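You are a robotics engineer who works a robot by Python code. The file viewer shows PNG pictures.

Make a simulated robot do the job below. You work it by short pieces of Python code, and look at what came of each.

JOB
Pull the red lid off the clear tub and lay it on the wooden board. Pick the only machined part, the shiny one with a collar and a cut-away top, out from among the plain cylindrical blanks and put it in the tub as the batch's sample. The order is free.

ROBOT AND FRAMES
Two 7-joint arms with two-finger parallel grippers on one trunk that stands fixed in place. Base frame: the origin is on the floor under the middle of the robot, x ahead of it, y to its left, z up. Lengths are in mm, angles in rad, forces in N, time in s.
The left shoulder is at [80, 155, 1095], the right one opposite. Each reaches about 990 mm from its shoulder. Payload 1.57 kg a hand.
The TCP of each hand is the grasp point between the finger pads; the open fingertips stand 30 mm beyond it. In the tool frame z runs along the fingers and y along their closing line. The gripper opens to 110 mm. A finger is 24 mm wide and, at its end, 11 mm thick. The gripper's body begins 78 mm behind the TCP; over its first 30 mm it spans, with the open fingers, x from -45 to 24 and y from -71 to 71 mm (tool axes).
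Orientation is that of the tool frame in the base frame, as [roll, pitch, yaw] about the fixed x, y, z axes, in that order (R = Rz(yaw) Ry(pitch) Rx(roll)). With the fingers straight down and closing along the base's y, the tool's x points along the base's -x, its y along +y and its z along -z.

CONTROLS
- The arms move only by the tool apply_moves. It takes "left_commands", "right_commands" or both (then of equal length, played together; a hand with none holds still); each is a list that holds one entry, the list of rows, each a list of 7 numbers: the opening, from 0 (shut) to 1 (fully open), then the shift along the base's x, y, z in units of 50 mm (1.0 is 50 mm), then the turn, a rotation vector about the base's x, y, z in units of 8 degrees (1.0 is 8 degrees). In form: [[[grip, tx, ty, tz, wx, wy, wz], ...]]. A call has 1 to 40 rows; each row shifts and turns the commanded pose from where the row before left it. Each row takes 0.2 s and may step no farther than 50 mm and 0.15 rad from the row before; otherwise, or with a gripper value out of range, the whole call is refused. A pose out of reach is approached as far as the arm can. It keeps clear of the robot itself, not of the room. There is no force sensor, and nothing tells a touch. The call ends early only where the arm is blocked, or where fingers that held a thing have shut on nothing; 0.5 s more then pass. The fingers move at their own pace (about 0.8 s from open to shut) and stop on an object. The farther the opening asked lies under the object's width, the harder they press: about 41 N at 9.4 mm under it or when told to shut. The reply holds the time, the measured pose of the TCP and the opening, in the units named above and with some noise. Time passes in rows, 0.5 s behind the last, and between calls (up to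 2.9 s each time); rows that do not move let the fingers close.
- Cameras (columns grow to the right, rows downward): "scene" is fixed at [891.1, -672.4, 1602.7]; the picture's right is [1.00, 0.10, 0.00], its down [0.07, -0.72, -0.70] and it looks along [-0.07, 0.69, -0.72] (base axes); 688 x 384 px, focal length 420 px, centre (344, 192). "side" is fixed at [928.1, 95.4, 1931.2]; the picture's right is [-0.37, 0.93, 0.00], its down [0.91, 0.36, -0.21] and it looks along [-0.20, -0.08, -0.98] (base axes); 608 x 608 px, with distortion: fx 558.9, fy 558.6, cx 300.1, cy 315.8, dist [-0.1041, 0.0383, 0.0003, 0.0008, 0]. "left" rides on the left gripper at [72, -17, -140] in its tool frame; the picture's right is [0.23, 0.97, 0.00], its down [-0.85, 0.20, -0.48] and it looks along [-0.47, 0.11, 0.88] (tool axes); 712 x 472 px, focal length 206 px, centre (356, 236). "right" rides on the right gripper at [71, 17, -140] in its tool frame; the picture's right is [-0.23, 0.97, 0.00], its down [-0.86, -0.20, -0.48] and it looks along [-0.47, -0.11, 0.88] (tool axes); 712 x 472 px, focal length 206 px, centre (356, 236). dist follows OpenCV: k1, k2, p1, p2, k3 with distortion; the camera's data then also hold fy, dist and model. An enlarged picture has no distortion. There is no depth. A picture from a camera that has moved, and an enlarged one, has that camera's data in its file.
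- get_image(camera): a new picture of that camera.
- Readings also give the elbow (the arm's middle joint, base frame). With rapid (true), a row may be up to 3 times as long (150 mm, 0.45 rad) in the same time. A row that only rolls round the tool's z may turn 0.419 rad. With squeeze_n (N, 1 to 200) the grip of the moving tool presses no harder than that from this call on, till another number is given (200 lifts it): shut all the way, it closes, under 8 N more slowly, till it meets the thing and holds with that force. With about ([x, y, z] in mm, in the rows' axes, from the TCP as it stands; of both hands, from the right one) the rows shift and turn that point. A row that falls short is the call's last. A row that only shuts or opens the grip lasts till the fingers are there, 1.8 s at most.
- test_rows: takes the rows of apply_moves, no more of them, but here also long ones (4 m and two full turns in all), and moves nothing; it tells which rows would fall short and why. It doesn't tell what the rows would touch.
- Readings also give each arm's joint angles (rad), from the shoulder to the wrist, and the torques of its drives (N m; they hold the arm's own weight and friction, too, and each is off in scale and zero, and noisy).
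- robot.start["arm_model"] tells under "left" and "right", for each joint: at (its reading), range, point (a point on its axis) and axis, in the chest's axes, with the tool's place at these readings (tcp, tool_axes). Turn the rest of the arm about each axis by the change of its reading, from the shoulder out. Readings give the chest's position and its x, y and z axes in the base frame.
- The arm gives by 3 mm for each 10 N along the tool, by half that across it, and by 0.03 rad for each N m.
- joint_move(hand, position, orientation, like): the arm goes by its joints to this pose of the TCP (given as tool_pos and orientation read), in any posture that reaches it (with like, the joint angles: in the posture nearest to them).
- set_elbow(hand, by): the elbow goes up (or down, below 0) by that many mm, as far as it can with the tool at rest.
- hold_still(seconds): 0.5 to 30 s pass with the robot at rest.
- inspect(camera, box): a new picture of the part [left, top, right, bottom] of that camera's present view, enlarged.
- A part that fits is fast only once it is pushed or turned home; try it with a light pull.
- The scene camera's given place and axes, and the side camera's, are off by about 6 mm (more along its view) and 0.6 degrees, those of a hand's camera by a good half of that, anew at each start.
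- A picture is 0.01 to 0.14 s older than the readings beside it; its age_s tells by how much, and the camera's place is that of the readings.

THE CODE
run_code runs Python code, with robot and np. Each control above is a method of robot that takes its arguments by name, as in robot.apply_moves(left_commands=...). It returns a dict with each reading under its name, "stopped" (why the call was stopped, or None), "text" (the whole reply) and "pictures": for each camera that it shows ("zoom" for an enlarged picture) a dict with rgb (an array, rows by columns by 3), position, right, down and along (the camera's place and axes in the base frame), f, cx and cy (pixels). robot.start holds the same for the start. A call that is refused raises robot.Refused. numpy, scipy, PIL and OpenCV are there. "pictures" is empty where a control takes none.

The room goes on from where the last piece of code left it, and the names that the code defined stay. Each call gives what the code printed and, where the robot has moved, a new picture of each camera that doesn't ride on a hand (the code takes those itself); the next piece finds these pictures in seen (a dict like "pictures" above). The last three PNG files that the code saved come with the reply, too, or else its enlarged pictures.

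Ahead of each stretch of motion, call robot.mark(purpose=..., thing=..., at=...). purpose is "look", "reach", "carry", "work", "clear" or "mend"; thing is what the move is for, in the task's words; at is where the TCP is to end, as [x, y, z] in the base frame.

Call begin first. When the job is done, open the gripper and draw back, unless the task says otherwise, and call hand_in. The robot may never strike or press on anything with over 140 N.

Request:
begin()

```text
The code runs in /workdir/runs/start0.
time_s: 0.0
left_tool_pos: [530.4, 307.3, 1115.0]
left_orientation: [3.141, -0.002, -3.141]
left_opening: 110.0
left_joint angles: [0.239, 0.213, 0.002, 1.726, -0.169, 1.168, -0.175]
left_joint torques: [-2.9, -14.23, 3.1, -5.15, -0.02, 0.03, -0.07]
left_elbow: [196.5, 243.8, 1458.9]
right_tool_pos: [623.9, -259.1, 1112.3]
right_orientation: [-3.141, 0.0, -3.141]
right_opening: 110.0
right_joint angles: [0.066, 0.431, -0.065, 1.436, -0.138, 1.255, -0.084]
right_joint torques: [-1.56, -20.46, 2.73, -4.52, -0.22, -0.06, 0.0]
right_elbow: [276.4, -223.2, 1427.1]
chest position: [83.9, -0.2, 1094.5]
chest axes: [[1.0, -0.0002, -0.0032], [0.0002, 1.0, -0.0001], [0.0032, 0.0001, 1.0]]
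at 0 s; pictures: scene, side
```

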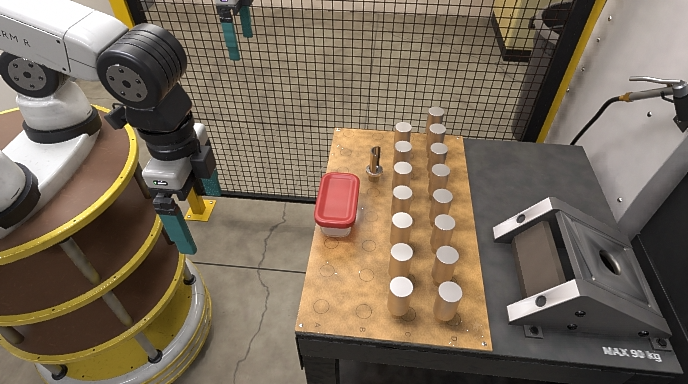

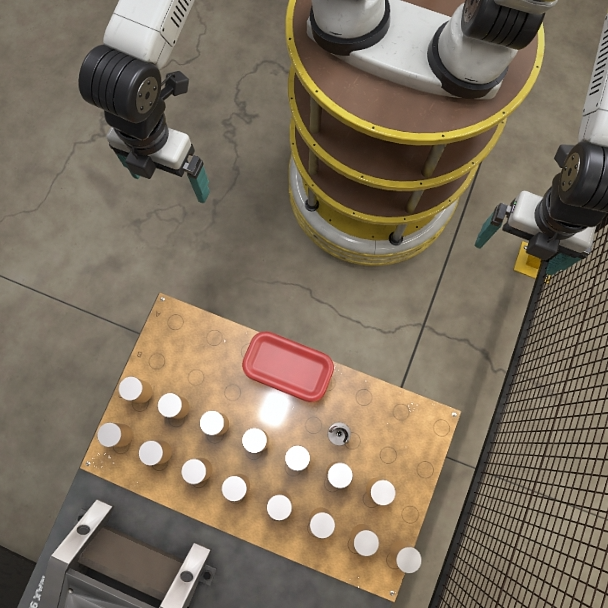

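```python
from PIL import Image
import json
print({k:(v if k!='pictures' else list(v.keys())) for k,v in robot.start.items() if k!='text'})
for c,p in robot.start['pictures'].items():
    print(c,{k:v for k,v in p.items() if k!='rgb'})
def save(p,name): Image.fromarray(np.asarray(p['rgb']).astype(np.uint8)).save(name)
z1=robot.inspect(camera='scene',box=[290,130,410,250])['pictures']['zoom']; save(z1,'z1.png')
z2=robot.inspect(camera='side',box=[230,320,370,460])['pictures']['zoom']; save(z2,'z2.png')
for p in (z1,z2): print({k:v for k,v in p.items() if k!='rgb'}, p['rgb'].shape)
```

```text
{'stopped': None, 'time_s': 0.0, 'left_tool_pos': [530.4, 307.3, 1115.0], 'left_orientation': [3.141, -0.002, -3.141], 'left_opening': 110.0, 'left_joint angles': [0.239, 0.213, 0.002, 1.726, -0.169, 1.168, -0.175], 'left_joint torques': [-2.9, -14.23, 3.1, -5.15, -0.02, 0.03, -0.07], 'left_elbow': [196.5, 243.8, 1458.9], 'right_tool_pos': [623.9, -259.1, 1112.3], 'right_orientation': [-3.141, 0.0, -3.141], 'right_opening': 110.0, 'right_joint angles': [0.066, 0.431, -0.065, 1.436, -0.138, 1.255, -0.084], 'right_joint torques': [-1.56, -20.46, 2.73, -4.52, -0.22, -0.06, 0.0], 'right_elbow': [276.4, -223.2, 1427.1], 'chest position': [83.9, -0.2, 1094.5], 'chest axes': [[1.0, -0.0002, -0.0032], [0.0002, 1.0, -0.0001], [0.0032, 0.0001, 1.0]], 'pictures': ['scene', 'right', 'left', 'side'], 'arm_model': {'left': {'at': [0.23928, 0.2138, 0.00122, 1.72543, -0.16877, 1.16745, -0.17471], 'range': [[-2.25147, 2.25147], [-1.46608, 2.05949], [-2.56563, 2.56563], [0.03491, 2.56563], [-2.86234, 2.86234], [-2.00713, 2.00713], [-3.00197, 3.00197]], 'point': [[-3.0, 131.0, -147.7], [-3.5, 154.9, 0.4], [20.4, 179.0, 113.0], [112.8, 242.8, 366.5], [227.2, 269.6, 358.4], [441.9, 307.3, 266.7], [442.3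, 307.3, 196.7]], 'axis': [[-0.0031, 0.1592, 0.9872], [-0.2365, 0.9591, -0.1554], [-0.2031, -0.2052, -0.9574], [-0.2353, 0.9594, -0.1557], [-0.9078, -0.1597, 0.3877], [-0.1736, 0.9848, -0.0009], [-0.0053, -0.0001, 1.0]], 'slides': [False, False, False, False, False, False, False], 'tcp': [443.2, 307.4, 23.7], 'tool_axes': [[-1.0, 0.0002, -0.0053], [0.0002, 1.0, 0.0001], [0.0053, 0.0001, -1.0]]}, 'right': {'at': [0.0665, 0.43092, -0.0644, 1.43623, -0.13823, 1.25524, -0.0829], 'range': [[-2.25147, 2.25147], [-1.46608, 2.05949], [-2.56563, 2.56563], [0.03491, 2.56563], [-2.86234, 2.86234], [-2.00713, 2.00713], [-3.00197, 3.00197]], 'point': [[-3.0, -131.2, -147.7], [-3.5, -155.1, 0.4], [45.2, -175.4, 105.5], [193.6, -224.8, 334.4], [310.4, -239.9, 336.9], [534.9, -258.7, 264.8], [535.3, -258.6, 194.8]], 'axis': [[0.0031, 0.1594, -0.9872], [0.066, 0.985, 0.1593], [0.4139, -0.1723, 0.8939], [0.1243, 0.9834, 0.1319], [0.9492, -0.0791, -0.3047], [0.0833, 0.9965, 0.0007], [0.0059, 0.0002, -1.0]], 'slides': [False, False, False, False, False, False, False], 'tcp': [536.3, -258.6, 21.8], 'tool_axes': [[-1.0, 0.0004, -0.0059], [0.0004, 1.0, 0.0002], [0.0059, 0.0002, -1.0]]}}}
scene {'position': array([ 891.1, -672.4, 1602.7]), 'right': array([0.9953, 0.0965, 0.    ]), 'down': array([ 0.0694, -0.7153, -0.6953]), 'along': array([-0.0671,  0.6921, -0.7187]), 'f': 420.3, 'cx': 344.0, 'cy': 192.0, 'age_s': 0.064}
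right {'position': array([ 554.3, -243. , 1254.1]), 'right': array([2.287e-01, 9.735e-01, 1.000e-04]), 'down': array([ 0.8552, -0.2009,  0.4778]), 'along': array([ 0.4651, -0.1092, -0.8785]), 'f': 205.8, 'cx': 356.0, 'cy': 236.0, 'age_s': 0.052}
left {'position': array([ 459.9,  291.2, 1256.4]), 'right': array([-2.273e-01,  9.738e-01, -3.000e-04]), 'down': array([0.8557, 0.1998, 0.4774]), 'along': array([ 0.465 ,  0.1082, -0.8787]), 'f': 205.8, 'cx': 356.0, 'cy': 236.0, 'age_s': 0.029}
side {'position': array([ 928.1,   95.4, 1931.2]), 'right': array([-0.3701,  0.929 ,  0.    ]), 'down': array([ 0.9076,  0.3616, -0.2135]), 'along': array([-0.1984, -0.079 , -0.9769]), 'f': 558.9, 'cx': 300.1, 'cy': 315.8, 'fy': 558.6, 'dist': array([-0.1041,  0.0383,  0.0003,  0.0008,  0.    ]), 'model': 'radial', 'age_s': 0.076}
{'position': array([ 891.1, -672.4, 1602.7]), 'right': array([0.9953, 0.0965, 0.    ]), 'down': array([ 0.0694, -0.7153, -0.6953]), 'along': array([-0.0671,  0.6921, -0.7187]), 'f': 1344.8, 'cx': 324.8, 'cy': 198.4, 'age_s': 0.064} (384, 688, 3)
{'position': array([ 928.1,   95.4, 1931.2]), 'right': array([-0.3701,  0.929 ,  0.    ]), 'down': array([ 0.9076,  0.3616, -0.2135]), 'along': array([-0.1984, -0.079 , -0.9769]), 'f': 2404.2, 'cx': 304.5, 'cy': -18.0, 'age_s': 0.076} (608, 608, 3)
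at 0 s; pictures: z1.png, z2.png
```

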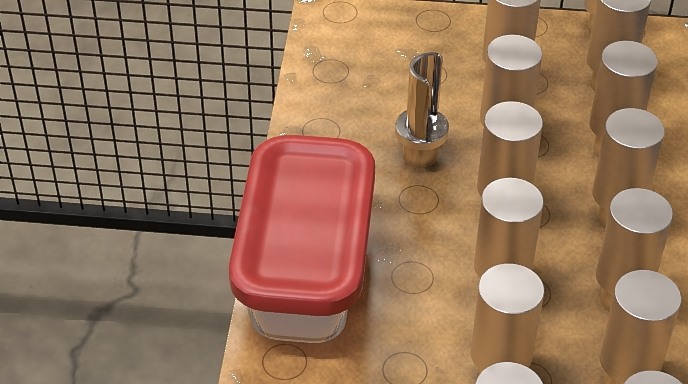

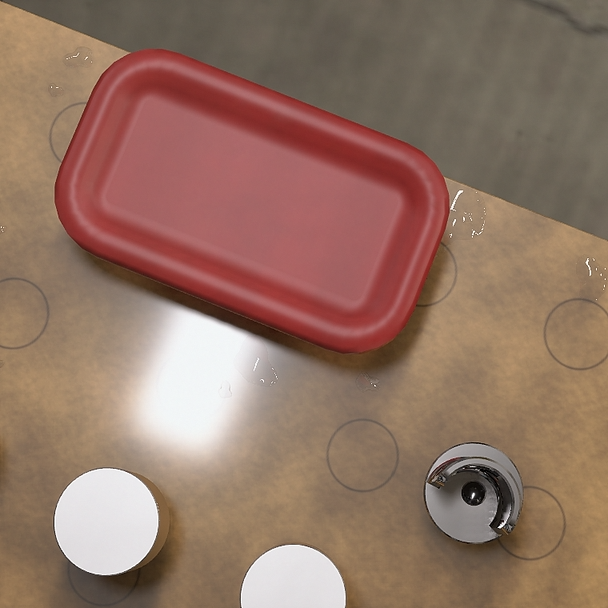

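```python
L0=robot.get_image(camera='left')['pictures']['left']; R0=robot.get_image(camera='right')['pictures']['right']
save(L0,'l.png'); save(R0,'r.png')
z3=robot.inspect(camera='scene',box=[305,165,375,245])['pictures']['zoom']; save(z3,'z3.png')
for p in (L0,R0,z3): print({k:v for k,v in p.items() if k!='rgb'}, p['rgb'].shape)
```

```text
{'position': array([ 459.9,  291.2, 1256.4]), 'right': array([-2.273e-01,  9.738e-01, -3.000e-04]), 'down': array([0.8557, 0.1998, 0.4774]), 'along': array([ 0.465 ,  0.1082, -0.8787]), 'f': 205.8, 'cx': 356.0, 'cy': 236.0, 'age_s': 0.029} (472, 712, 3)
{'position': array([ 554.3, -243. , 1254.1]), 'right': array([2.287e-01, 9.735e-01, 1.000e-04]), 'down': array([ 0.8552, -0.2009,  0.4778]), 'along': array([ 0.4651, -0.1092, -0.8785]), 'f': 205.8, 'cx': 356.0, 'cy': 236.0, 'age_s': 0.052} (472, 712, 3)
{'position': array([ 891.1, -672.4, 1602.7]), 'right': array([0.9953, 0.0965, 0.    ]), 'down': array([ 0.0694, -0.7153, -0.6953]), 'along': array([-0.0671,  0.6921, -0.7187]), 'f': 2017.2, 'cx': 363.2, 'cy': 129.6, 'age_s': 0.064} (384, 688, 3)
at 0 s; pictures: l.png, r.png, z3.png
```

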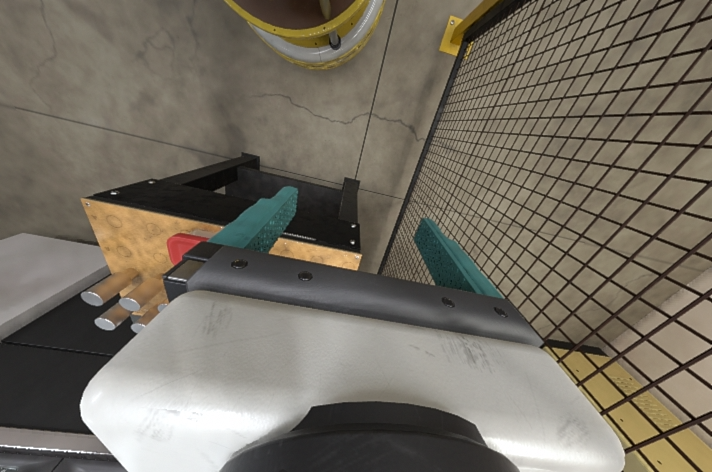

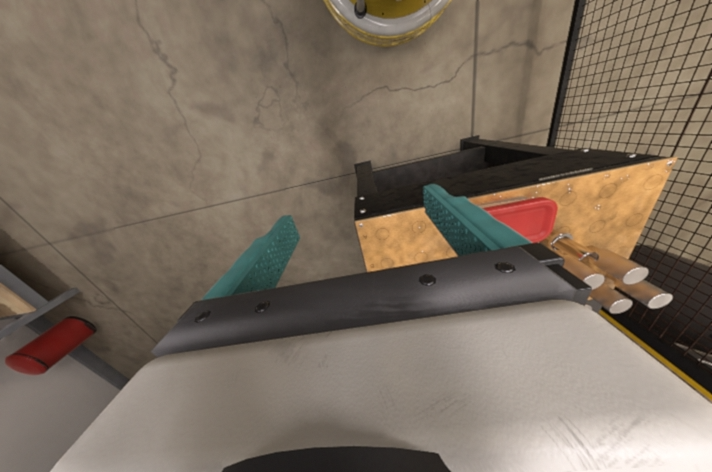

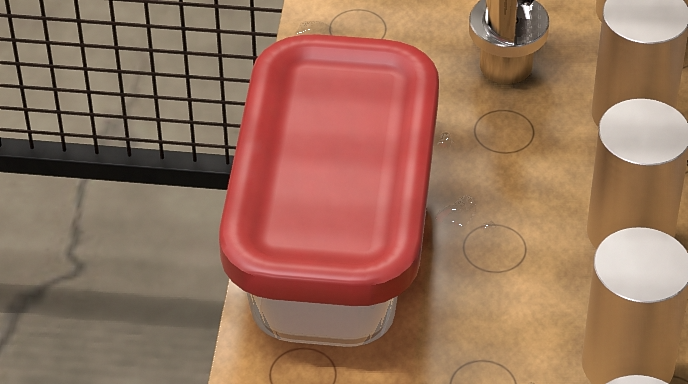

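```python
import cv2
S=robot.start['pictures']['scene']; D=robot.start['pictures']['side']
def ray(p,u,v):
    if 'dist' in p and p.get('dist') is not None:
        K=np.array([[p['f'],0,p['cx']],[0,p.get('fy',p['f']),p['cy']],[0,0,1.]])
        x,y=cv2.undistortPoints(np.array([[[u,v]]],float),K,np.array(p['dist'],float))[0,0]
    else:
        x=(u-p['cx'])/p['f']; y=(v-p['cy'])/p['f']
    d=np.array(p['along'])+x*np.array(p['right'])+y*np.array(p['down'])
    return np.array(p['position'],float), d/np.linalg.norm(d)
def tri(*obs):
    A=np.zeros((3,3));b=np.zeros(3);rs=[ray(*o) for o in obs]
    for o,d in rs:
        M=np.eye(3)-np.outer(d,d);A+=M;b+=M@o
    X=np.linalg.solve(A,b)
    return X.round(1),[round(float(np.linalg.norm(np.cross(X-o,d))),1) for o,d in rs]
def onz(p,u,v,z):
    o,d=ray(p,u,v);return o+d*(z-o[2])/d[2]
def proj(p,X):
    X=np.atleast_2d(X)-np.array(p['position'])
    x=X@np.array(p['right'])/(X@np.array(p['along']));y=X@np.array(p['down'])/(X@np.array(p['along']))
    if 'dist' in p and p.get('dist') is not None:
        k1,k2,p1,p2,k3=p['dist'];r2=x*x+y*y;k=1+k1*r2+k2*r2*r2
        x,y=x*k+2*p1*x*y+p2*(r2+2*x*x),y*k+p1*(r2+2*y*y)+2*p2*x*y
    return np.c_[p['f']*x+p['cx'],p.get('fy',p['f'])*y+p['cy']]
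for a,b in [((334,128),(460,410)),((464,137),(395,602)),((492,350),(80,468)),((296,332),(160,293))]:
    print(tri((S,*a),(D,*b)))
def zoom(cam,box,name=None):
    p=robot.inspect(camera=cam,box=box)['pictures']['zoom']
    if name: save(p,name)
    return p
zp1=zoom('scene',[350,140,400,186],'a.png')
zp2=zoom('side',[315,410,365,460],'b.png')
zr=zoom('right',[470,170,680,310],'c.png')
for p in (zp1,zp2,zr): print({k:v for k,v in p.items() if k!='rgb'}, p['rgb'].shape)
```

```text
(array([758.8, 376.3, 797.9]), [0.8, 0.8])
(array([1157.3,  382. ,  788.6]), [3.4, 3.4])
(array([1150.5, -293. ,  789.1]), [2.4, 2.4])
(array([ 758. , -292.7,  787.7]), [2.1, 2.1])
{'position': array([ 891.1, -672.4, 1602.7]), 'right': array([0.9953, 0.0965, 0.    ]), 'down': array([ 0.0694, -0.7153, -0.6953]), 'along': array([-0.0671,  0.6921, -0.7187]), 'f': 3508.2, 'cx': 85.2, 'cy': 434.1, 'age_s': 0.064} (384, 688, 3)
{'position': array([ 928.1,   95.4, 1931.2]), 'right': array([-0.3701,  0.929 ,  0.    ]), 'down': array([ 0.9076,  0.3616, -0.2135]), 'along': array([-0.1984, -0.079 , -0.9769]), 'f': 6677.4, 'cx': -176.2, 'cy': -1129.4, 'age_s': 0.076} (608, 608, 3)
{'position': array([ 554.3, -243. , 1254.1]), 'right': array([2.287e-01, 9.735e-01, 1.000e-04]), 'down': array([ 0.8552, -0.2009,  0.4778]), 'along': array([ 0.4651, -0.1092, -0.8785]), 'f': 693.7, 'cx': -382.3, 'cy': 222.5, 'age_s': 0.052} (472, 712, 3)
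at 0 s; pictures: a.png, b.png, c.png
```

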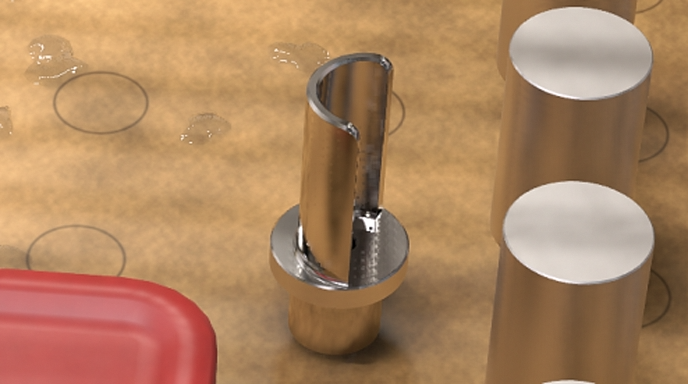

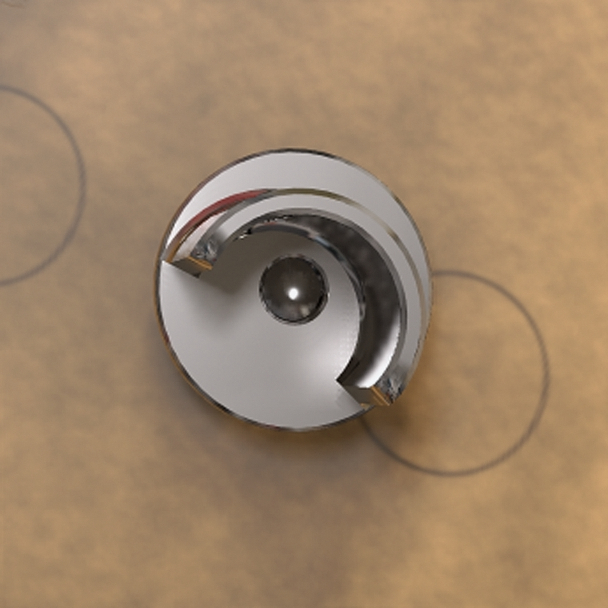

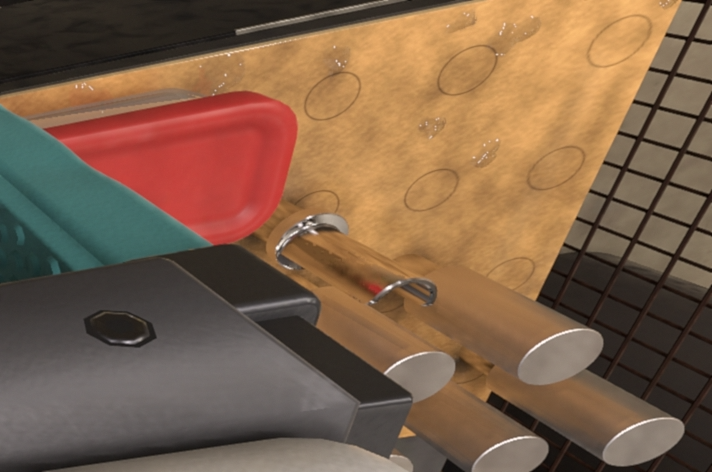

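```python
zs1=zoom('scene',[300,100,480,200],'a.png')
zs2=zoom('scene',[285,235,505,358],'b.png')
zl=zoom('left',[70,180,250,340],'c.png')
for p in (zs1,zs2,zl): print({k:v for k,v in p.items() if k!='rgb'}, p['rgb'].shape)
```

```text
{'position': array([ 891.1, -672.4, 1602.7]), 'right': array([0.9953, 0.0965, 0.    ]), 'down': array([ 0.0694, -0.7153, -0.6953]), 'along': array([-0.0671,  0.6921, -0.7187]), 'f': 1606.3, 'cx': 168.2, 'cy': 352.5, 'age_s': 0.064} (384, 688, 3)
{'position': array([ 891.1, -672.4, 1602.7]), 'right': array([0.9953, 0.0965, 0.    ]), 'down': array([ 0.0694, -0.7153, -0.6953]), 'along': array([-0.0671,  0.6921, -0.7187]), 'f': 1312.0, 'cx': 184.8, 'cy': -134.2, 'age_s': 0.064} (384, 688, 3)
{'position': array([ 459.9,  291.2, 1256.4]), 'right': array([-2.273e-01,  9.738e-01, -3.000e-04]), 'down': array([0.8557, 0.1998, 0.4774]), 'along': array([ 0.465 ,  0.1082, -0.8787]), 'f': 607.0, 'cx': 934.2, 'cy': 165.2, 'age_s': 0.029} (472, 712, 3)
at 0 s; pictures: a.png, b.png, c.png
```

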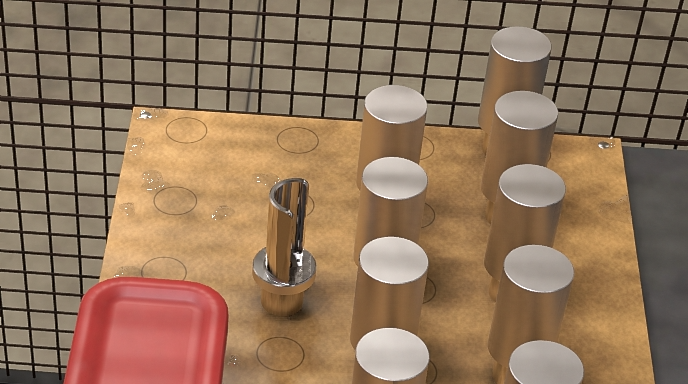

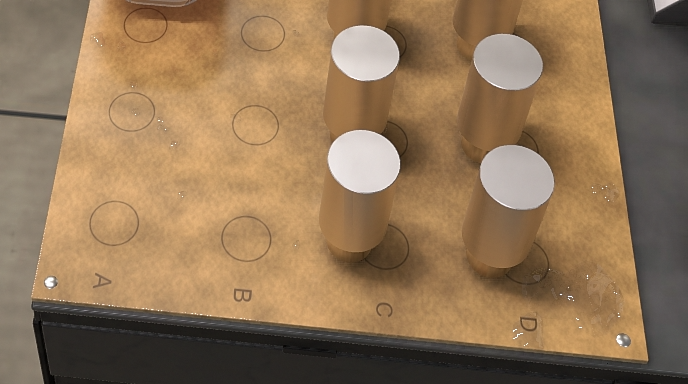

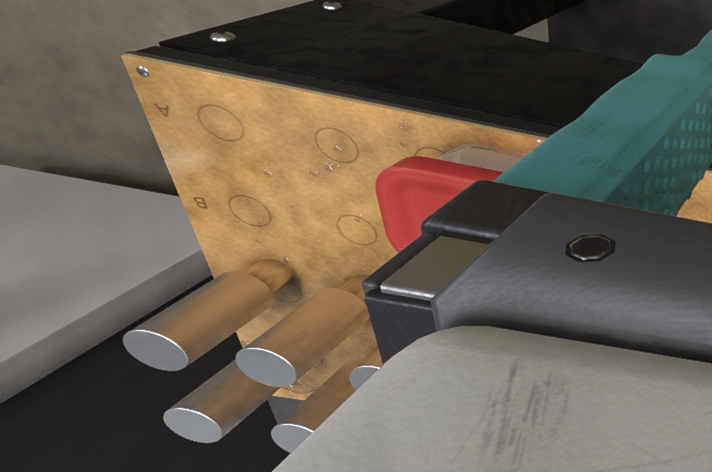

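```python
zd1=zoom('side',[70,280,290,500],'a2.png')
zd2=zoom('side',[250,385,473,608],'b2.png')
zr2=zoom('right',[340,180,480,273],'c2.png')
for p in (zd1,zd2,zr2): print({k:v for k,v in p.items() if k!='rgb'}, p['rgb'].shape)
```

```text
{'position': array([ 928.1,   95.4, 1931.2]), 'right': array([-0.3701,  0.929 ,  0.    ]), 'down': array([ 0.9076,  0.3616, -0.2135]), 'along': array([-0.1984, -0.079 , -0.9769]), 'f': 1498.6, 'cx': 634.9, 'cy': 98.9, 'age_s': 0.076} (608, 608, 3)
{'position': array([ 928.1,   95.4, 1931.2]), 'right': array([-0.3701,  0.929 ,  0.    ]), 'down': array([ 0.9076,  0.3616, -0.2135]), 'along': array([-0.1984, -0.079 , -0.9769]), 'f': 1456.6, 'cx': 138.1, 'cy': -180.9, 'age_s': 0.076} (608, 608, 3)
{'position': array([ 554.3, -243. , 1254.1]), 'right': array([2.287e-01, 9.735e-01, 1.000e-04]), 'down': array([ 0.8552, -0.2009,  0.4778]), 'along': array([ 0.4651, -0.1092, -0.8785]), 'f': 1044.3, 'cx': 81.9, 'cy': 284.2, 'age_s': 0.052} (472, 712, 3)
at 0 s; pictures: a2.png, b2.png, c2.png
```

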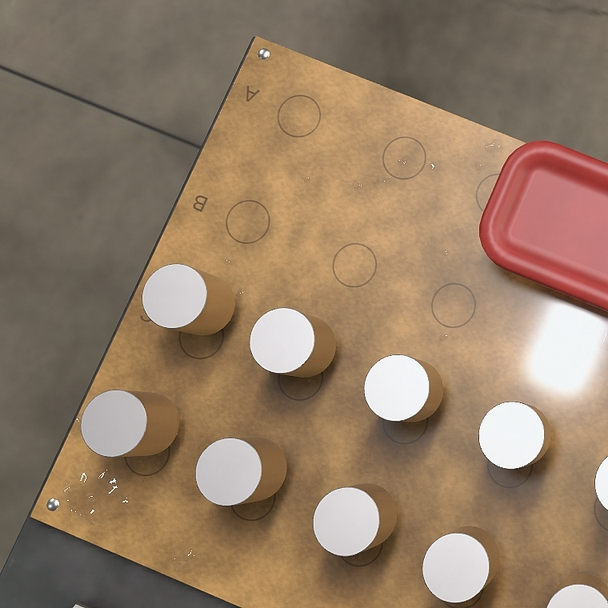

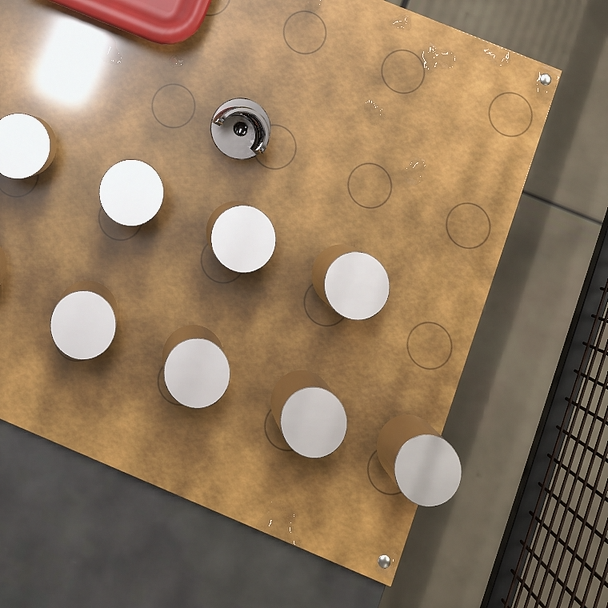

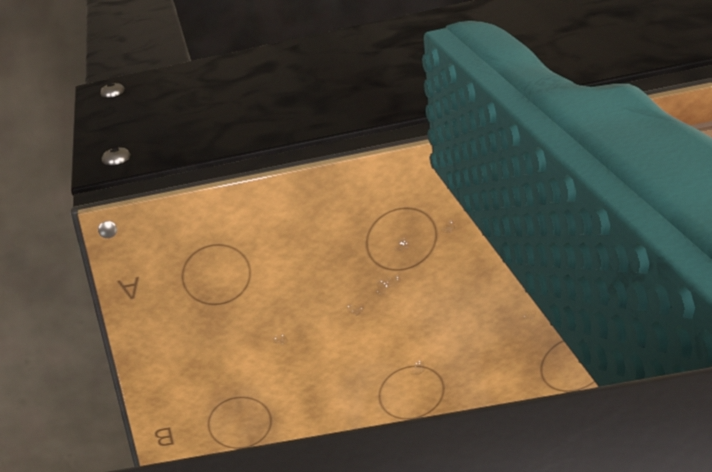

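```python
from scipy.optimize import least_squares
from scipy.spatial.transform import Rotation as Rot
OBS=[]
def add(cam,p,d):
    for k,uv in d.items(): OBS.append((cam,p,k,np.array(uv,float)))
add('scene',zs2,dict(A1=(114,223),B1=(246,238.5),A2=(131.5,111.5),B2=(255.5,125),A3=(146,25),B3=(263,33.5),k00=(32,298),k10=(647,360),C1=(364,161),C2=(365,53),D1=(517,177),D2=(508,61.5)))
add('scene',zs1,dict(A8=(186.5,130),B8=(298,140),A7=(175,200.5),A6=(164,271),B5=(280.5,354),k01=(134,107),k11=(621,139),C7=(395.5,104),C6=(395,177.5),C5=(394,259.5),C4=(392.5,354),D8=(520.5,44.5),D7=(526,110),D6=(532,185),D5=(538.5,268.5)))
add('side',zd1,dict(A1=(299,116),A2=(404,158),B1=(248,222),B2=(354.5,265),B3=(453.5,305.5),k00=(255,37),k10=(31,518),C1=(174.5,296),C2=(282,341),C4=(511.5,435.5),D1=(114,424),D2=(228.5,471.5)))
add('side',zd2,dict(A6=(304.5,32),A7=(402.5,71.5),A8=(510.5,114.5),B5=(173.5,106),B7=(369.5,185.5),B8=(468,225.5),k01=(562,71),k11=(390,586),C5=(131,192.5),C6=(243,239),C7=(357,286),D5=(83,325.5),D6=(197,373),D7=(314,422.5),D8=(428,470.5)))
add('left',zl,dict(A1=(220.5,122.5),A2=(336.5,145),B1=(249.5,210.5),B2=(357,229.5),k00=(121,55),C1=(155.5,350),C2=(266,367),D1=(192.5,424)))
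add('right',zr2,dict(A1=(216,274),A2=(401.5,238.5),B1=(240,422),B2=(411.5,392),k00=(78,210)))
add('right',zr,dict(A6=(333,96),A7=(467.5,70),A8=(619,41),B7=(432,190),B8=(556.5,167.5),C7=(560,356),D8=(643,441)))
cams=['scene','side','left','right']
def corr(p,c):
    # c: 3 shift (camera axes), 3 rot (camera axes)
    B=np.c_[p['right'],p['down'],p['along']]
    q=dict(p); q['position']=np.array(p['position'])+B@c[:3]
    B2=B@Rot.from_rotvec(c[3:]).as_matrix()
    q['right'],q['down'],q['along']=B2[:,0],B2[:,1],B2[:,2]
    return q
def BA():
    names=sorted({o[2] for o in OBS})
    X0=np.array([tri(*[(o[1],*o[3]) for o in OBS if o[2]==n])[0] for n in names])
    def res(x):
        C={c:x[6*i:6*i+6] for i,c in enumerate(cams)}; zb,zt=x[24:26]; P=dict(zip(names,x[26:].reshape(-1,3)))
        r=[];cache={}
        for cam,p,k,uv in OBS:
            if id(p) not in cache: cache[id(p)]=corr(p,C[cam])
            r+=list((proj(cache[id(p)],P[k])[0]-uv)/0.8)
        for c in cams:
            s=1 if c in('scene','side') else .55
            r+=list(C[c][:3]/(np.array([3.5,3.5,6])*s))+list(C[c][3:]/(np.radians(.4)*s))
        for n in names:
            if n[0] in 'ABk': r.append((P[n][2]-zb)/.4)
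            if n[0] in 'CD': r.append((P[n][2]-zt)/.6)
        return np.array(r)
    s=least_squares(res,np.r_[np.zeros(24),790,900,X0.ravel()],x_scale='jac')
    x=s.x;cov=np.linalg.inv(s.jac.T@s.jac)
    return {c:x[6*i:6*i+6] for i,c in enumerate(cams)},x[24:26],dict(zip(names,x[26:].reshape(-1,3))),s,np.sqrt(np.diag(cov))
CC,zz,PP,s,sd=BA()
print(zz,sd[24:29],np.sqrt(np.mean(s.fun**2)))
for c in cams: print(c,CC[c][:3].round(1),np.degrees(CC[c][3:]).round(2))
for n in PP: print(n,PP[n].round(1))
```

```text
Traceback (most recent call last):
  File "code6", line 41, in <module>
    CC,zz,PP,s,sd=BA()
                  ~~^^
  File "code6", line 24, in BA
    X0=np.array([tri(*[(o[1],*o[3]) for o in OBS if o[2]==n])[0] for n in names])
                 ~~~^^^^^^^^^^^^^^^^^^^^^^^^^^^^^^^^^^^^^^^^^
  File "code3", line 16, in tri
    X=np.linalg.solve(A,b)
numpy.linalg.LinAlgError: Singular matrix
at 0 s; pictures: none, as the robot has not moved
```

```python
OBS=[o for o in OBS if sum(q[2]==o[2] for q in OBS)>1]
CC,zz,PP,s,sd=BA()
print(zz,sd[24:29],np.sqrt(np.mean(s.fun**2)))
for c in cams: print(c,CC[c][:3].round(1),np.degrees(CC[c][3:]).round(2))
for n in PP: print(n,PP[n].round(1))
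zt1=zoom('side',[238,316,340,418],'a.png')
zt2=zoom('scene',[308,205,368,243],'b.png')
zt3=zoom('right',[480,190,570,250],'c.png')
```

```text
[801.0929306  902.44699444] [2.99303511 2.69681905 2.02587178 1.75161818 3.00196662] 0.4391160092803012
scene [-1.1 -3.3 -0.7] [-0.13 -0.02 -0.02]
side [ 0.3 -2.6 -3.5] [ 0.19 -0.07  0.53]
left [ 0.1  1.  -1.5] [-0.16 -0.05 -0.07]
right [-0.6 -0.5  6.6] [ 0.18 -0.26 -0.3 ]
A1 [ 799.7 -237.   801.2]
A2 [ 800.5 -148.3  801.2]
A6 [803.7 181.5 801.3]
A7 [804.4 261.7 801.1]
A8 [805.3 348.8 801.1]
B1 [ 889.1 -239.6  801.2]
B2 [ 889.9 -150.7  801.1]
B3 [890.7 -69.2 801.1]
B5 [892.4 106.9 801.1]
B7 [893.9 266.2 801.2]
B8 [894.5 344.7 801.1]
C1 [ 957.4 -235.5  902.6]
C2 [ 958.1 -154.3  902.5]
C4 [959.8  15.5 902.4]
C5 [960.6  99.7 902.7]
C6 [961.4 182.1 902.6]
C7 [962.  264.6 902.2]
D1 [1049.8 -237.4  902.3]
D2 [1050.4 -152.2  902.5]
D5 [1053.   100.9  902.4]
D6 [1053.6  183.3  902.6]
D7 [1054.4  266.7  902.4]
D8 [1055.   346.9  902.3]
k00 [ 753.3 -294.6  800.7]
k01 [759.9 375.3 801. ]
k10 [1144.1 -297.7  801. ]
k11 [1150.8  371.   801.1]
at 0 s; pictures: a.png, b.png, c.png
```

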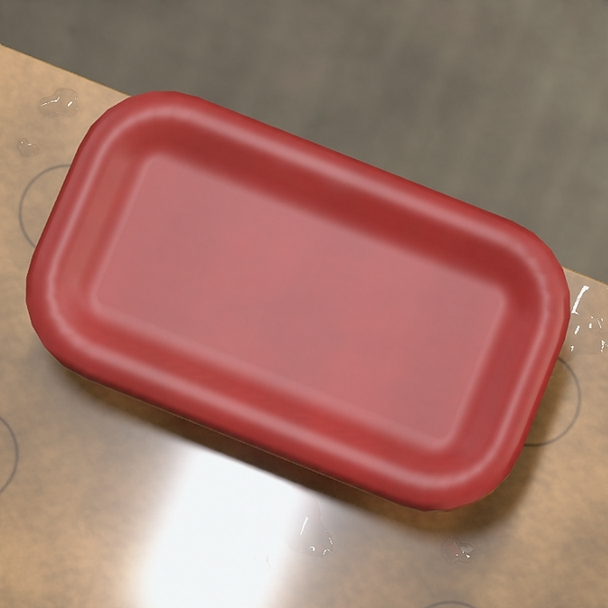

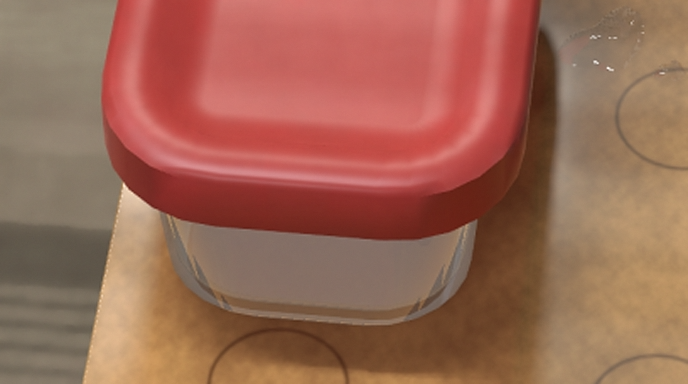

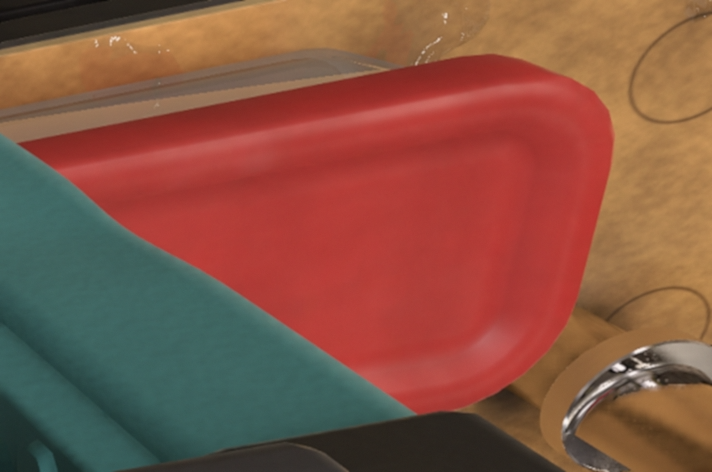

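```python
from scipy.spatial import ConvexHull
def redmask(p):
    a=np.asarray(p['rgb']).astype(float)
    a=cv2.GaussianBlur(a,(0,0),0.8)
    r,g,b=a[...,0],a[...,1],a[...,2]
    m=((r>1.35*g)&((g-b)<0.16*(r-g)+3)&(r>50)).astype(np.uint8)
    n,l,st,_=cv2.connectedComponentsWithStats(m); k=1+np.argmax(st[1:,4]); m=(l==k).astype(np.uint8)
    c=max(cv2.findContours(m,cv2.RETR_EXTERNAL,cv2.CHAIN_APPROX_NONE)[0],key=len)[:,0].astype(float)
    return m,c
def rr(cx,cy,yaw,W,L,r,z,n=8):
    P=[]
    for i,(sx,sy) in enumerate([(1,1),(-1,1),(-1,-1),(1,-1)]):
        for t in np.linspace(0,np.pi/2,n)+i*np.pi/2:
            P.append([sx*(W/2-r)+r*np.cos(t),sy*(L/2-r)+r*np.sin(t)])
    P=np.array(P)@np.array([[np.cos(yaw),np.sin(yaw)],[-np.sin(yaw),np.cos(yaw)]])+[cx,cy]
    return np.c_[P,np.full(len(P),z)]
def lidpts(x):
    cx,cy,yaw,W,L,r,z0,z1=x
    return np.r_[rr(cx,cy,yaw,W,L,r,z0),rr(cx,cy,yaw,W,L,r,z1-3),rr(cx,cy,yaw,W-7,L-7,r-3.5,z1)]
views=[]
for cam,p,flt in [('side',zt1,lambda c:c),('scene',z3,lambda c:c),('right',zt3,lambda c:c[((c[:,1]<135)&(c[:,0]>50))|(c[:,0]>480)]),('left',zl,lambda c:c[((c[:,1]<168)&(c[:,0]<490))|((c[:,0]<395)&(c[:,1]<240))])]:
    m,c=redmask(p); c=flt(c)[::6]+0.5
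    views.append((corr(p,CC[cam]),c))
def hull_d(uv,c):
    e=ConvexHull(uv).equations
    return (c@e[:,:2].T+e[:,2]).max(1)
def rl(x): return np.concatenate([hull_d(proj(p,lidpts(x)),c)+0.5 for p,c in views])
sl=least_squares(rl,[805,15,0,95,165,25,840,858],loss='soft_l1',x_scale=[1,1,.01,1,1,1,1,1])
print(sl.x.round(3),np.sqrt(np.mean(sl.fun**2)))
LID=sl.x
def draw(p,curves,name=None,col=(0,255,0)):
    im=np.ascontiguousarray(np.asarray(p['rgb']).astype(np.uint8)).copy()
    for C in curves:
        cv2.polylines(im,[((proj(p,C)-.5)*16).astype(np.int32)],True,col,1,cv2.LINE_AA,4)
    if name: Image.fromarray(im).save(name)
    return im
cx,cy,yaw,W,L,r,z0,z1=LID
cur=[rr(cx,cy,yaw,W,L,r,z0),rr(cx,cy,yaw,W,L,r,z1-3),rr(cx,cy,yaw,W-20,L-20,r-8,803)]
draw(corr(zt2,CC['scene']),cur,'a.png');draw(corr(zt3,CC['right']),cur,'b.png');draw(corr(zl,CC['left']),cur,'c.png')
```

```text
[ 8.06995e+02  1.97410e+01 -1.20000e-02  9.75680e+01  1.70001e+02
  3.00010e+01  8.54517e+02  8.69857e+02] 1.620189794854533
at 0 s; pictures: a.png, b.png, c.png
```

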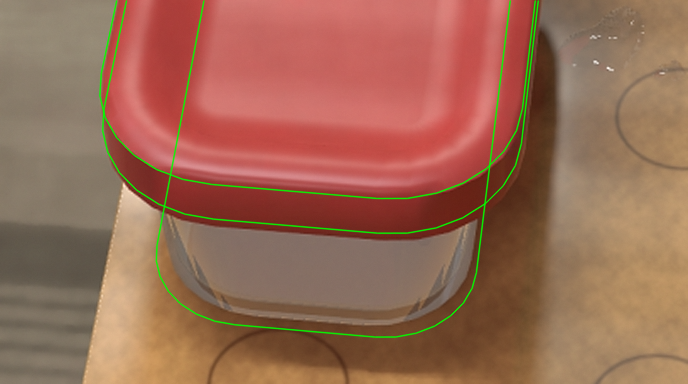

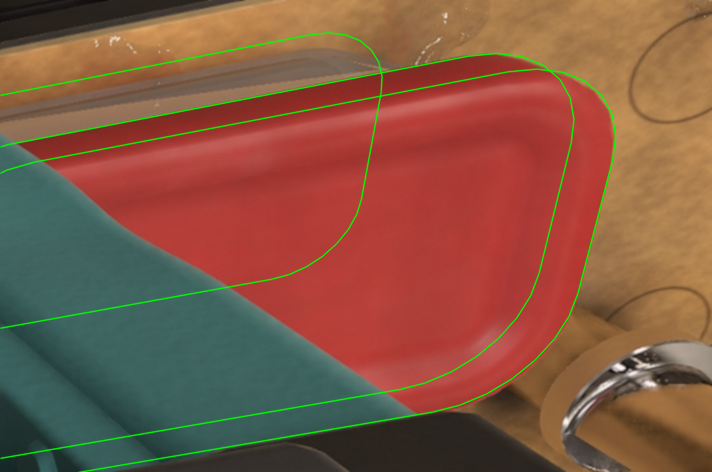

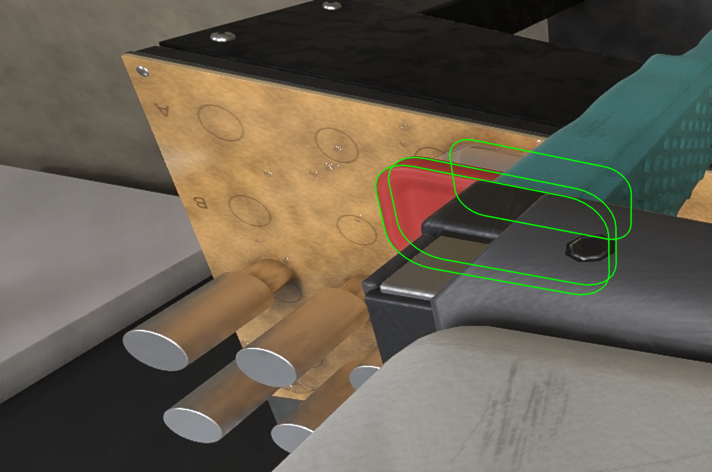

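```python
cS=lambda p:corr(p,CC['scene']); cD=lambda p:corr(p,CC['side']); cL=lambda p:corr(p,CC['left']); cR=lambda p:corr(p,CC['right'])
a,b=cS(zp1),cD(zp2)
col=tri((a,340,246),(b,293,290));print('collar top',col)
print('end1',tri((a,353,131),(b,203,256),(cR(zr),375,299)),'end2',tri((a,386,63),(b,387,388),(cR(zr),433,294)))
print('base end1',tri((a,348,285),(b,163,262)))
dist=lambda p,X:(np.array(X)-p['position'])@p['along']
print('collar dia',138*dist(a,col[0])/a['f'],278*dist(b,col[0])/b['f'],'stem',91*dist(a,[col[0][0],col[0][1],805])/a['f'])
print(onz(a,334,322,801))
def circ(c,r,z,a0=0,a1=2*np.pi): t=np.linspace(a0,a1,40);return np.c_[c[0]+r*np.cos(t),c[1]+r*np.sin(t),np.full(40,z)]
c=col[0]
cur=[circ(c,22.7,c[2]),circ(c,22.7,c[2]-8),circ(c,15,801),circ(c,19,902),circ(c,19,c[2])]
draw(a,cur,'a.png');draw(b,cur,'b.png');
zr3=zoom('right',[540,222,615,272]);draw(cR(zr3),cur,'c.png')
```

```text
collar top (array([891.1, 158.6, 836. ]), [0.2, 0.2])
end1 (array([892.4, 141.4, 900.2]), [0.4, 1.3, 1.7]) end2 (array([900. , 175.8, 898.2]), [1.6, 2.8, 3.6])
base end1 (array([894.5, 137.4, 839.1]), [0.1, 0.1])
collar dia 44.319884711324384 44.7492977762328 stem 29.80457076596178
[891.08259894 159.51739591 801.        ]
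at 0 s; pictures: a.png, b.png, c.png
```

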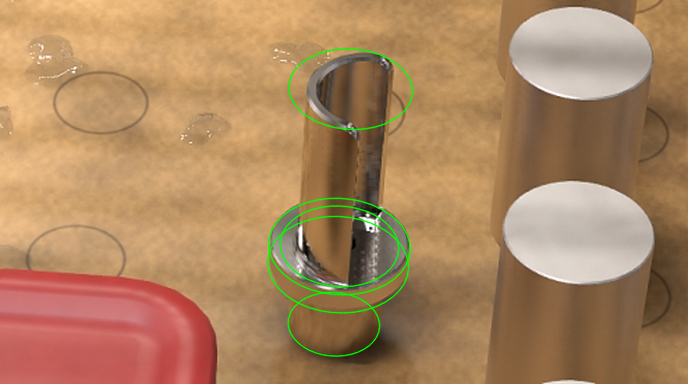

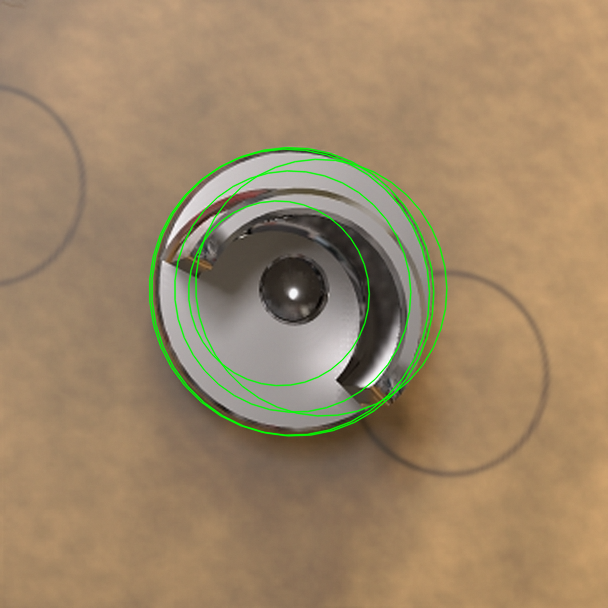

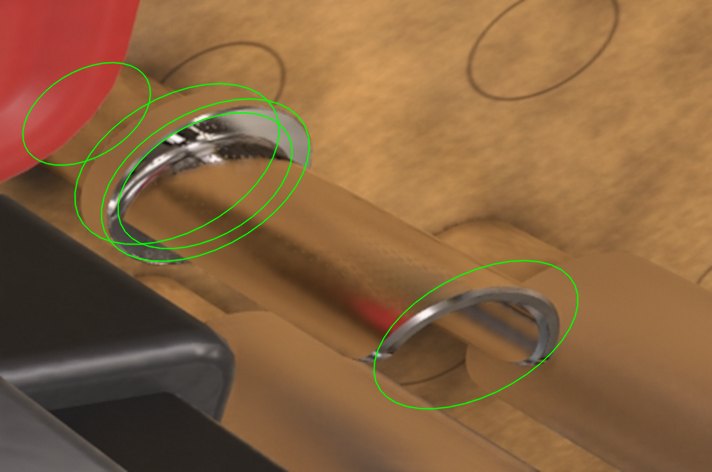

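```python
for uv in [(197,252),(230,222),(290,208),(350,225),(395,275),(413,330),(400,392),(216,258),(378,385)]:
    print(onz(cD(zp2),*uv,900).round(1))
g1=zoom('scene',[100,100,260,260],'a.png')
g2=zoom('side',[70,50,230,210],'b.png')
g3=zoom('side',[460,140,608,288],'c.png')
print('fence post',onz(cS(S),200,208,0),onz(cD(D),528,260,0), onz(cL(L0),452,35,0))
```

```text
[892.9 139.4 900. ]
[886.9 142.5 900. ]
[881.7 150.2 900. ]
[880.7 159.6 900. ]
[885.2 168.6 900. ]
[891.9 173.9 900. ]
[901.2 175.2 900. ]
[892.7 142.4 900. ]
[901.5 171.8 900. ]
fence post [1.77134528e+01 6.84095626e+02 2.27373675e-13] [2.76397161e+01 6.40765655e+02 2.27373675e-13] [ 18.32528277 633.34933558   0.        ]
at 0 s; pictures: a.png, b.png, c.png
```

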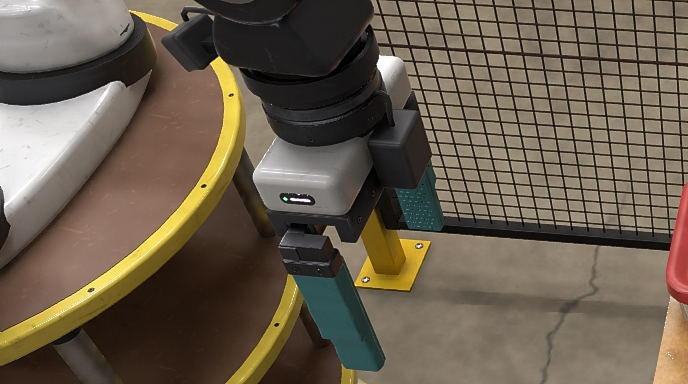

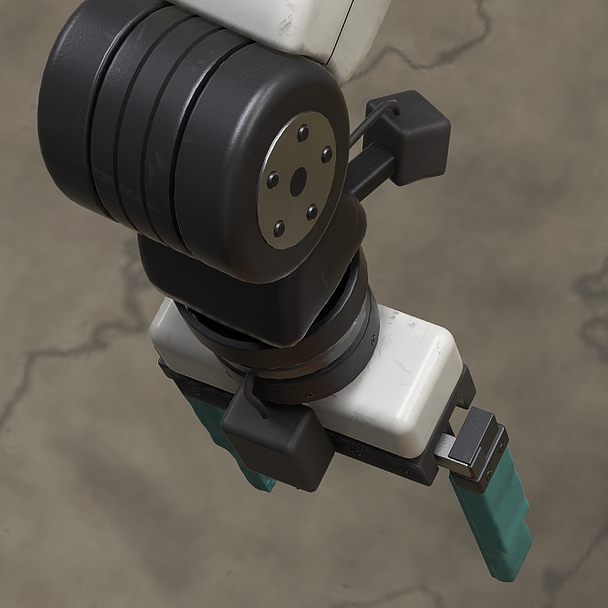

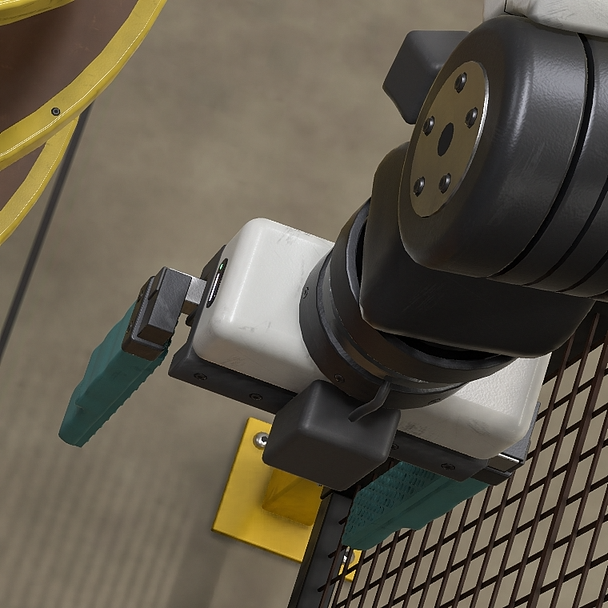

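```python
def Rm(o): return Rot.from_euler('xyz',o).as_matrix()
st=robot.start
pr=np.array(st['right_tool_pos']);Rr=Rm(st['right_orientation'])
pl=np.array(st['left_tool_pos']);Rl=Rm(st['left_orientation'])
for n,u,v in [('box top +x-y',(402,143),(222,425)),('box top +x+y',(418,110),(288,455)),('box bot +x+y',(431,157),(312,492)),('box bot +x-y',(414,189),(248,463)),('cam',(185,42),(408,135)),('tip+y',(441,229),(512,582))]:
    X,e=tri((cS(g1),*u),(cD(g2),*v));print(n,(Rr.T@(X-pr)).round(0),e)
def boxc(lo,hi):
    (a,b,c),(d,e,f)=lo,hi
    return [np.array([[a,b,z],[d,b,z],[d,e,z],[a,e,z]],float) for z in (c,f)]+[np.array([[x,y,c],[x,y,f]],float) for x in(a,d) for y in (b,e)]
def handcur(p,R,op=110):
    cs=boxc((-12,op/2,-78),(12,op/2+11,30))+boxc((-12,-op/2-11,-78),(12,-op/2,30))+boxc((-45,-71,-108),(24,71,-78))
    return [c@R.T+p for c in cs]
draw(cS(g1),handcur(pr,Rr),'a.png');draw(cD(g2),handcur(pr,Rr),'b.png');draw(cD(g3),handcur(pl,Rl),'c.png')
# fence bottom rail
for z in (50,100,150):
    print(z,[onz(cS(S),*uv,z).round(0)[:2] for uv in [(230,199),(310,205)]],[onz(cD(D),*uv,z).round(0)[:2] for uv in [(535,290),(440,595)]],[onz(cL(L0),*uv,z).round(0)[:2] for uv in [(458,60),(382,270)]])
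```

```text
box top +x-y [ -40.  -13. -121.] [0.5, 0.5]
box top +x+y [ -41.   16. -120.] [0.6, 0.6]
box bot +x+y [-40.  15. -85.] [0.3, 0.3]
box bot +x-y [-38. -14. -86.] [0.8, 0.8]
cam [  84.   19. -156.] [2.1, 2.1]
tip+y [-5. 65. 34.] [0.1, 0.1]
50 [array([176., 716.]), array([584., 715.])] [array([149., 681.]), array([1228.,  685.])] [array([108., 684.]), array([1338.,  691.])]
100 [array([198., 671.]), array([594., 670.])] [array([170., 665.]), array([1220.,  669.])] [array([122., 668.]), array([1302.,  675.])]
150 [array([221., 627.]), array([604., 626.])] [array([191., 650.]), array([1212.,  653.])] [array([137., 652.]), array([1265.,  658.])]
at 0 s; pictures: a.png, b.png, c.png
```

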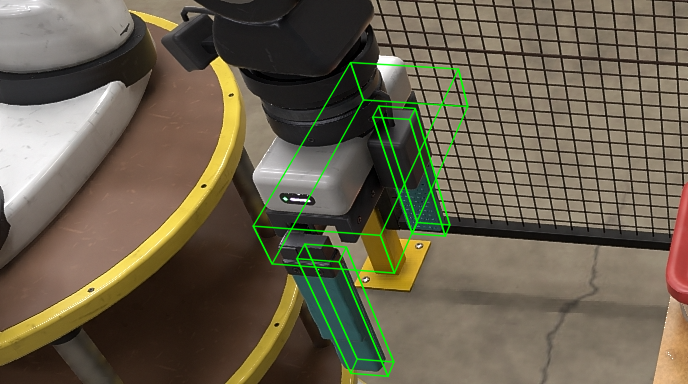

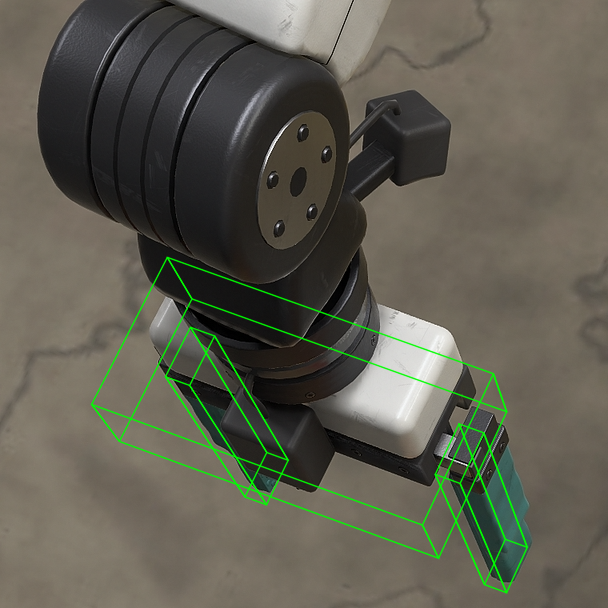

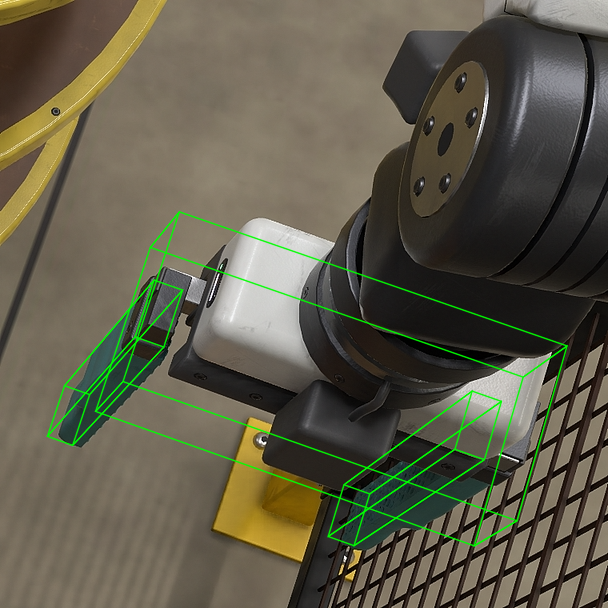

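```python
from scipy.spatial.transform import Slerp
CMD={'left':[pl.copy(),Rl.copy(),1.0],'right':[pr.copy(),Rr.copy(),1.0]}
def frame(z,y):
    z=np.array(z,float);z/=np.linalg.norm(z);y=np.array(y,float);y-=z*(y@z);y/=np.linalg.norm(y)
    return np.c_[np.cross(y,z),y,z]
def torows(hand,poses,start=None):
    p,R,_=start or CMD[hand];rows=[]
    for q,Q,g in poses:
        rows.append([float(g),*((np.array(q)-p)/50).tolist(),*(Rot.from_matrix(Q@R.T).as_rotvec()/np.radians(8)).tolist()]);p,R=np.array(q),Q
    return rows
def bez(P,t):
    P=[np.array(p,float) for p in P]
    while len(P)>1: P=[a*(1-t)+b*t for a,b in zip(P[:-1],P[1:])]
    return P[0]
ease=lambda t:0.35*t+0.65*(t*t*(3-2*t))
def path(start,ctrl,R1,g1,n,rspan=(0,1),gspan=(0,1),e=ease):
    p0,R0,g0=start;sl=Slerp([0,1],Rot.from_matrix([R0,R1]));out=[]
    for i in range(1,n+1):
        t=i/n;f=lambda s:float(np.clip((t-s[0])/(s[1]-s[0]),0,1))
        out.append([bez([p0]+list(ctrl),e(t)),sl(min(1,ease(f(rspan)))).as_matrix(),g0+(g1-g0)*f(gspan)])
    return out
def Rright(th,ps):
    th,ps=np.radians([th,ps]);return frame([np.sin(ps)*np.cos(th),np.cos(ps)*np.cos(th),-np.sin(th)],[np.cos(ps),-np.sin(ps),0])
def Rleft(phi,tx=0,yaw=-0.7):
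    R=frame([0,0,-1],[1,0,0])
    return (Rot.from_euler('z',yaw,degrees=True)*Rot.from_euler('y',-phi,degrees=True)*Rot.from_euler('x',-tx,degrees=True)).as_matrix()@R
for th,ps in [(18,3),(18,5),(18,7),(20,5),(18,9)]:
    R=Rright(th,ps);G=np.array([806,-30,828.]);pre=G-80*R[:,2]
    P=path(CMD['right'],[pre-70*R[:,2]+[0,0,30],pre],R,1,20);P+=path(P[-1],[G],R,1,5)
    r=robot.test_rows(right_commands=[torows('right',P)])
    print(th,ps,round(np.linalg.norm(G-243*R[:,2]-[80.4,-155.3,1095])),r['text'][:500])
for phi,tx in [(0,0),(2,0),(0,8),(2,6)]:
    R=Rleft(phi,tx);G=np.array([807,22,884.]);pre=G+[0,0,60]
    P=path(CMD['left'],[pre+[0,0,90],pre],R,1,20);P+=path(P[-1],[G],R,1,5)
    r=robot.test_rows(left_commands=[torows('left',P)])
    print(phi,tx,round(np.linalg.norm(G-243*R[:,2]-[80.4,154.7,1095])),r['text'][:500])
```

```text
18 3 746 right hand would fall short: row 10, 11, 12, 13, 14, 15 (row 10: the arm is stretched; short by 14.0 mm and 0.07 rad; another posture of the arm reaches the last pose)
18 5 739 right hand would fall short: row 11, 12, 13, 14, 16 (row 11: the arm is stretched; short by 23.0 mm and 0.14 rad; another posture of the arm reaches the last pose)
18 7 731 right hand would fall short: row 11, 12, 13 (row 11: the arm is stretched; short by 6.0 mm and 0.035 rad; another posture of the arm reaches the last pose)
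20 5 736 right hand would fall short: row 11, 12, 13, 15 (row 11: the arm is stretched; short by 17.0 mm and 0.105 rad; another posture of the arm reaches the last pose)
18 9 723 every row is in reach
0 0 739 every row is in reach
2 0 731 every row is in reach
0 8 734 every row is in reach
2 6 727 every row is in reach
at 0 s; pictures: scene, side
```

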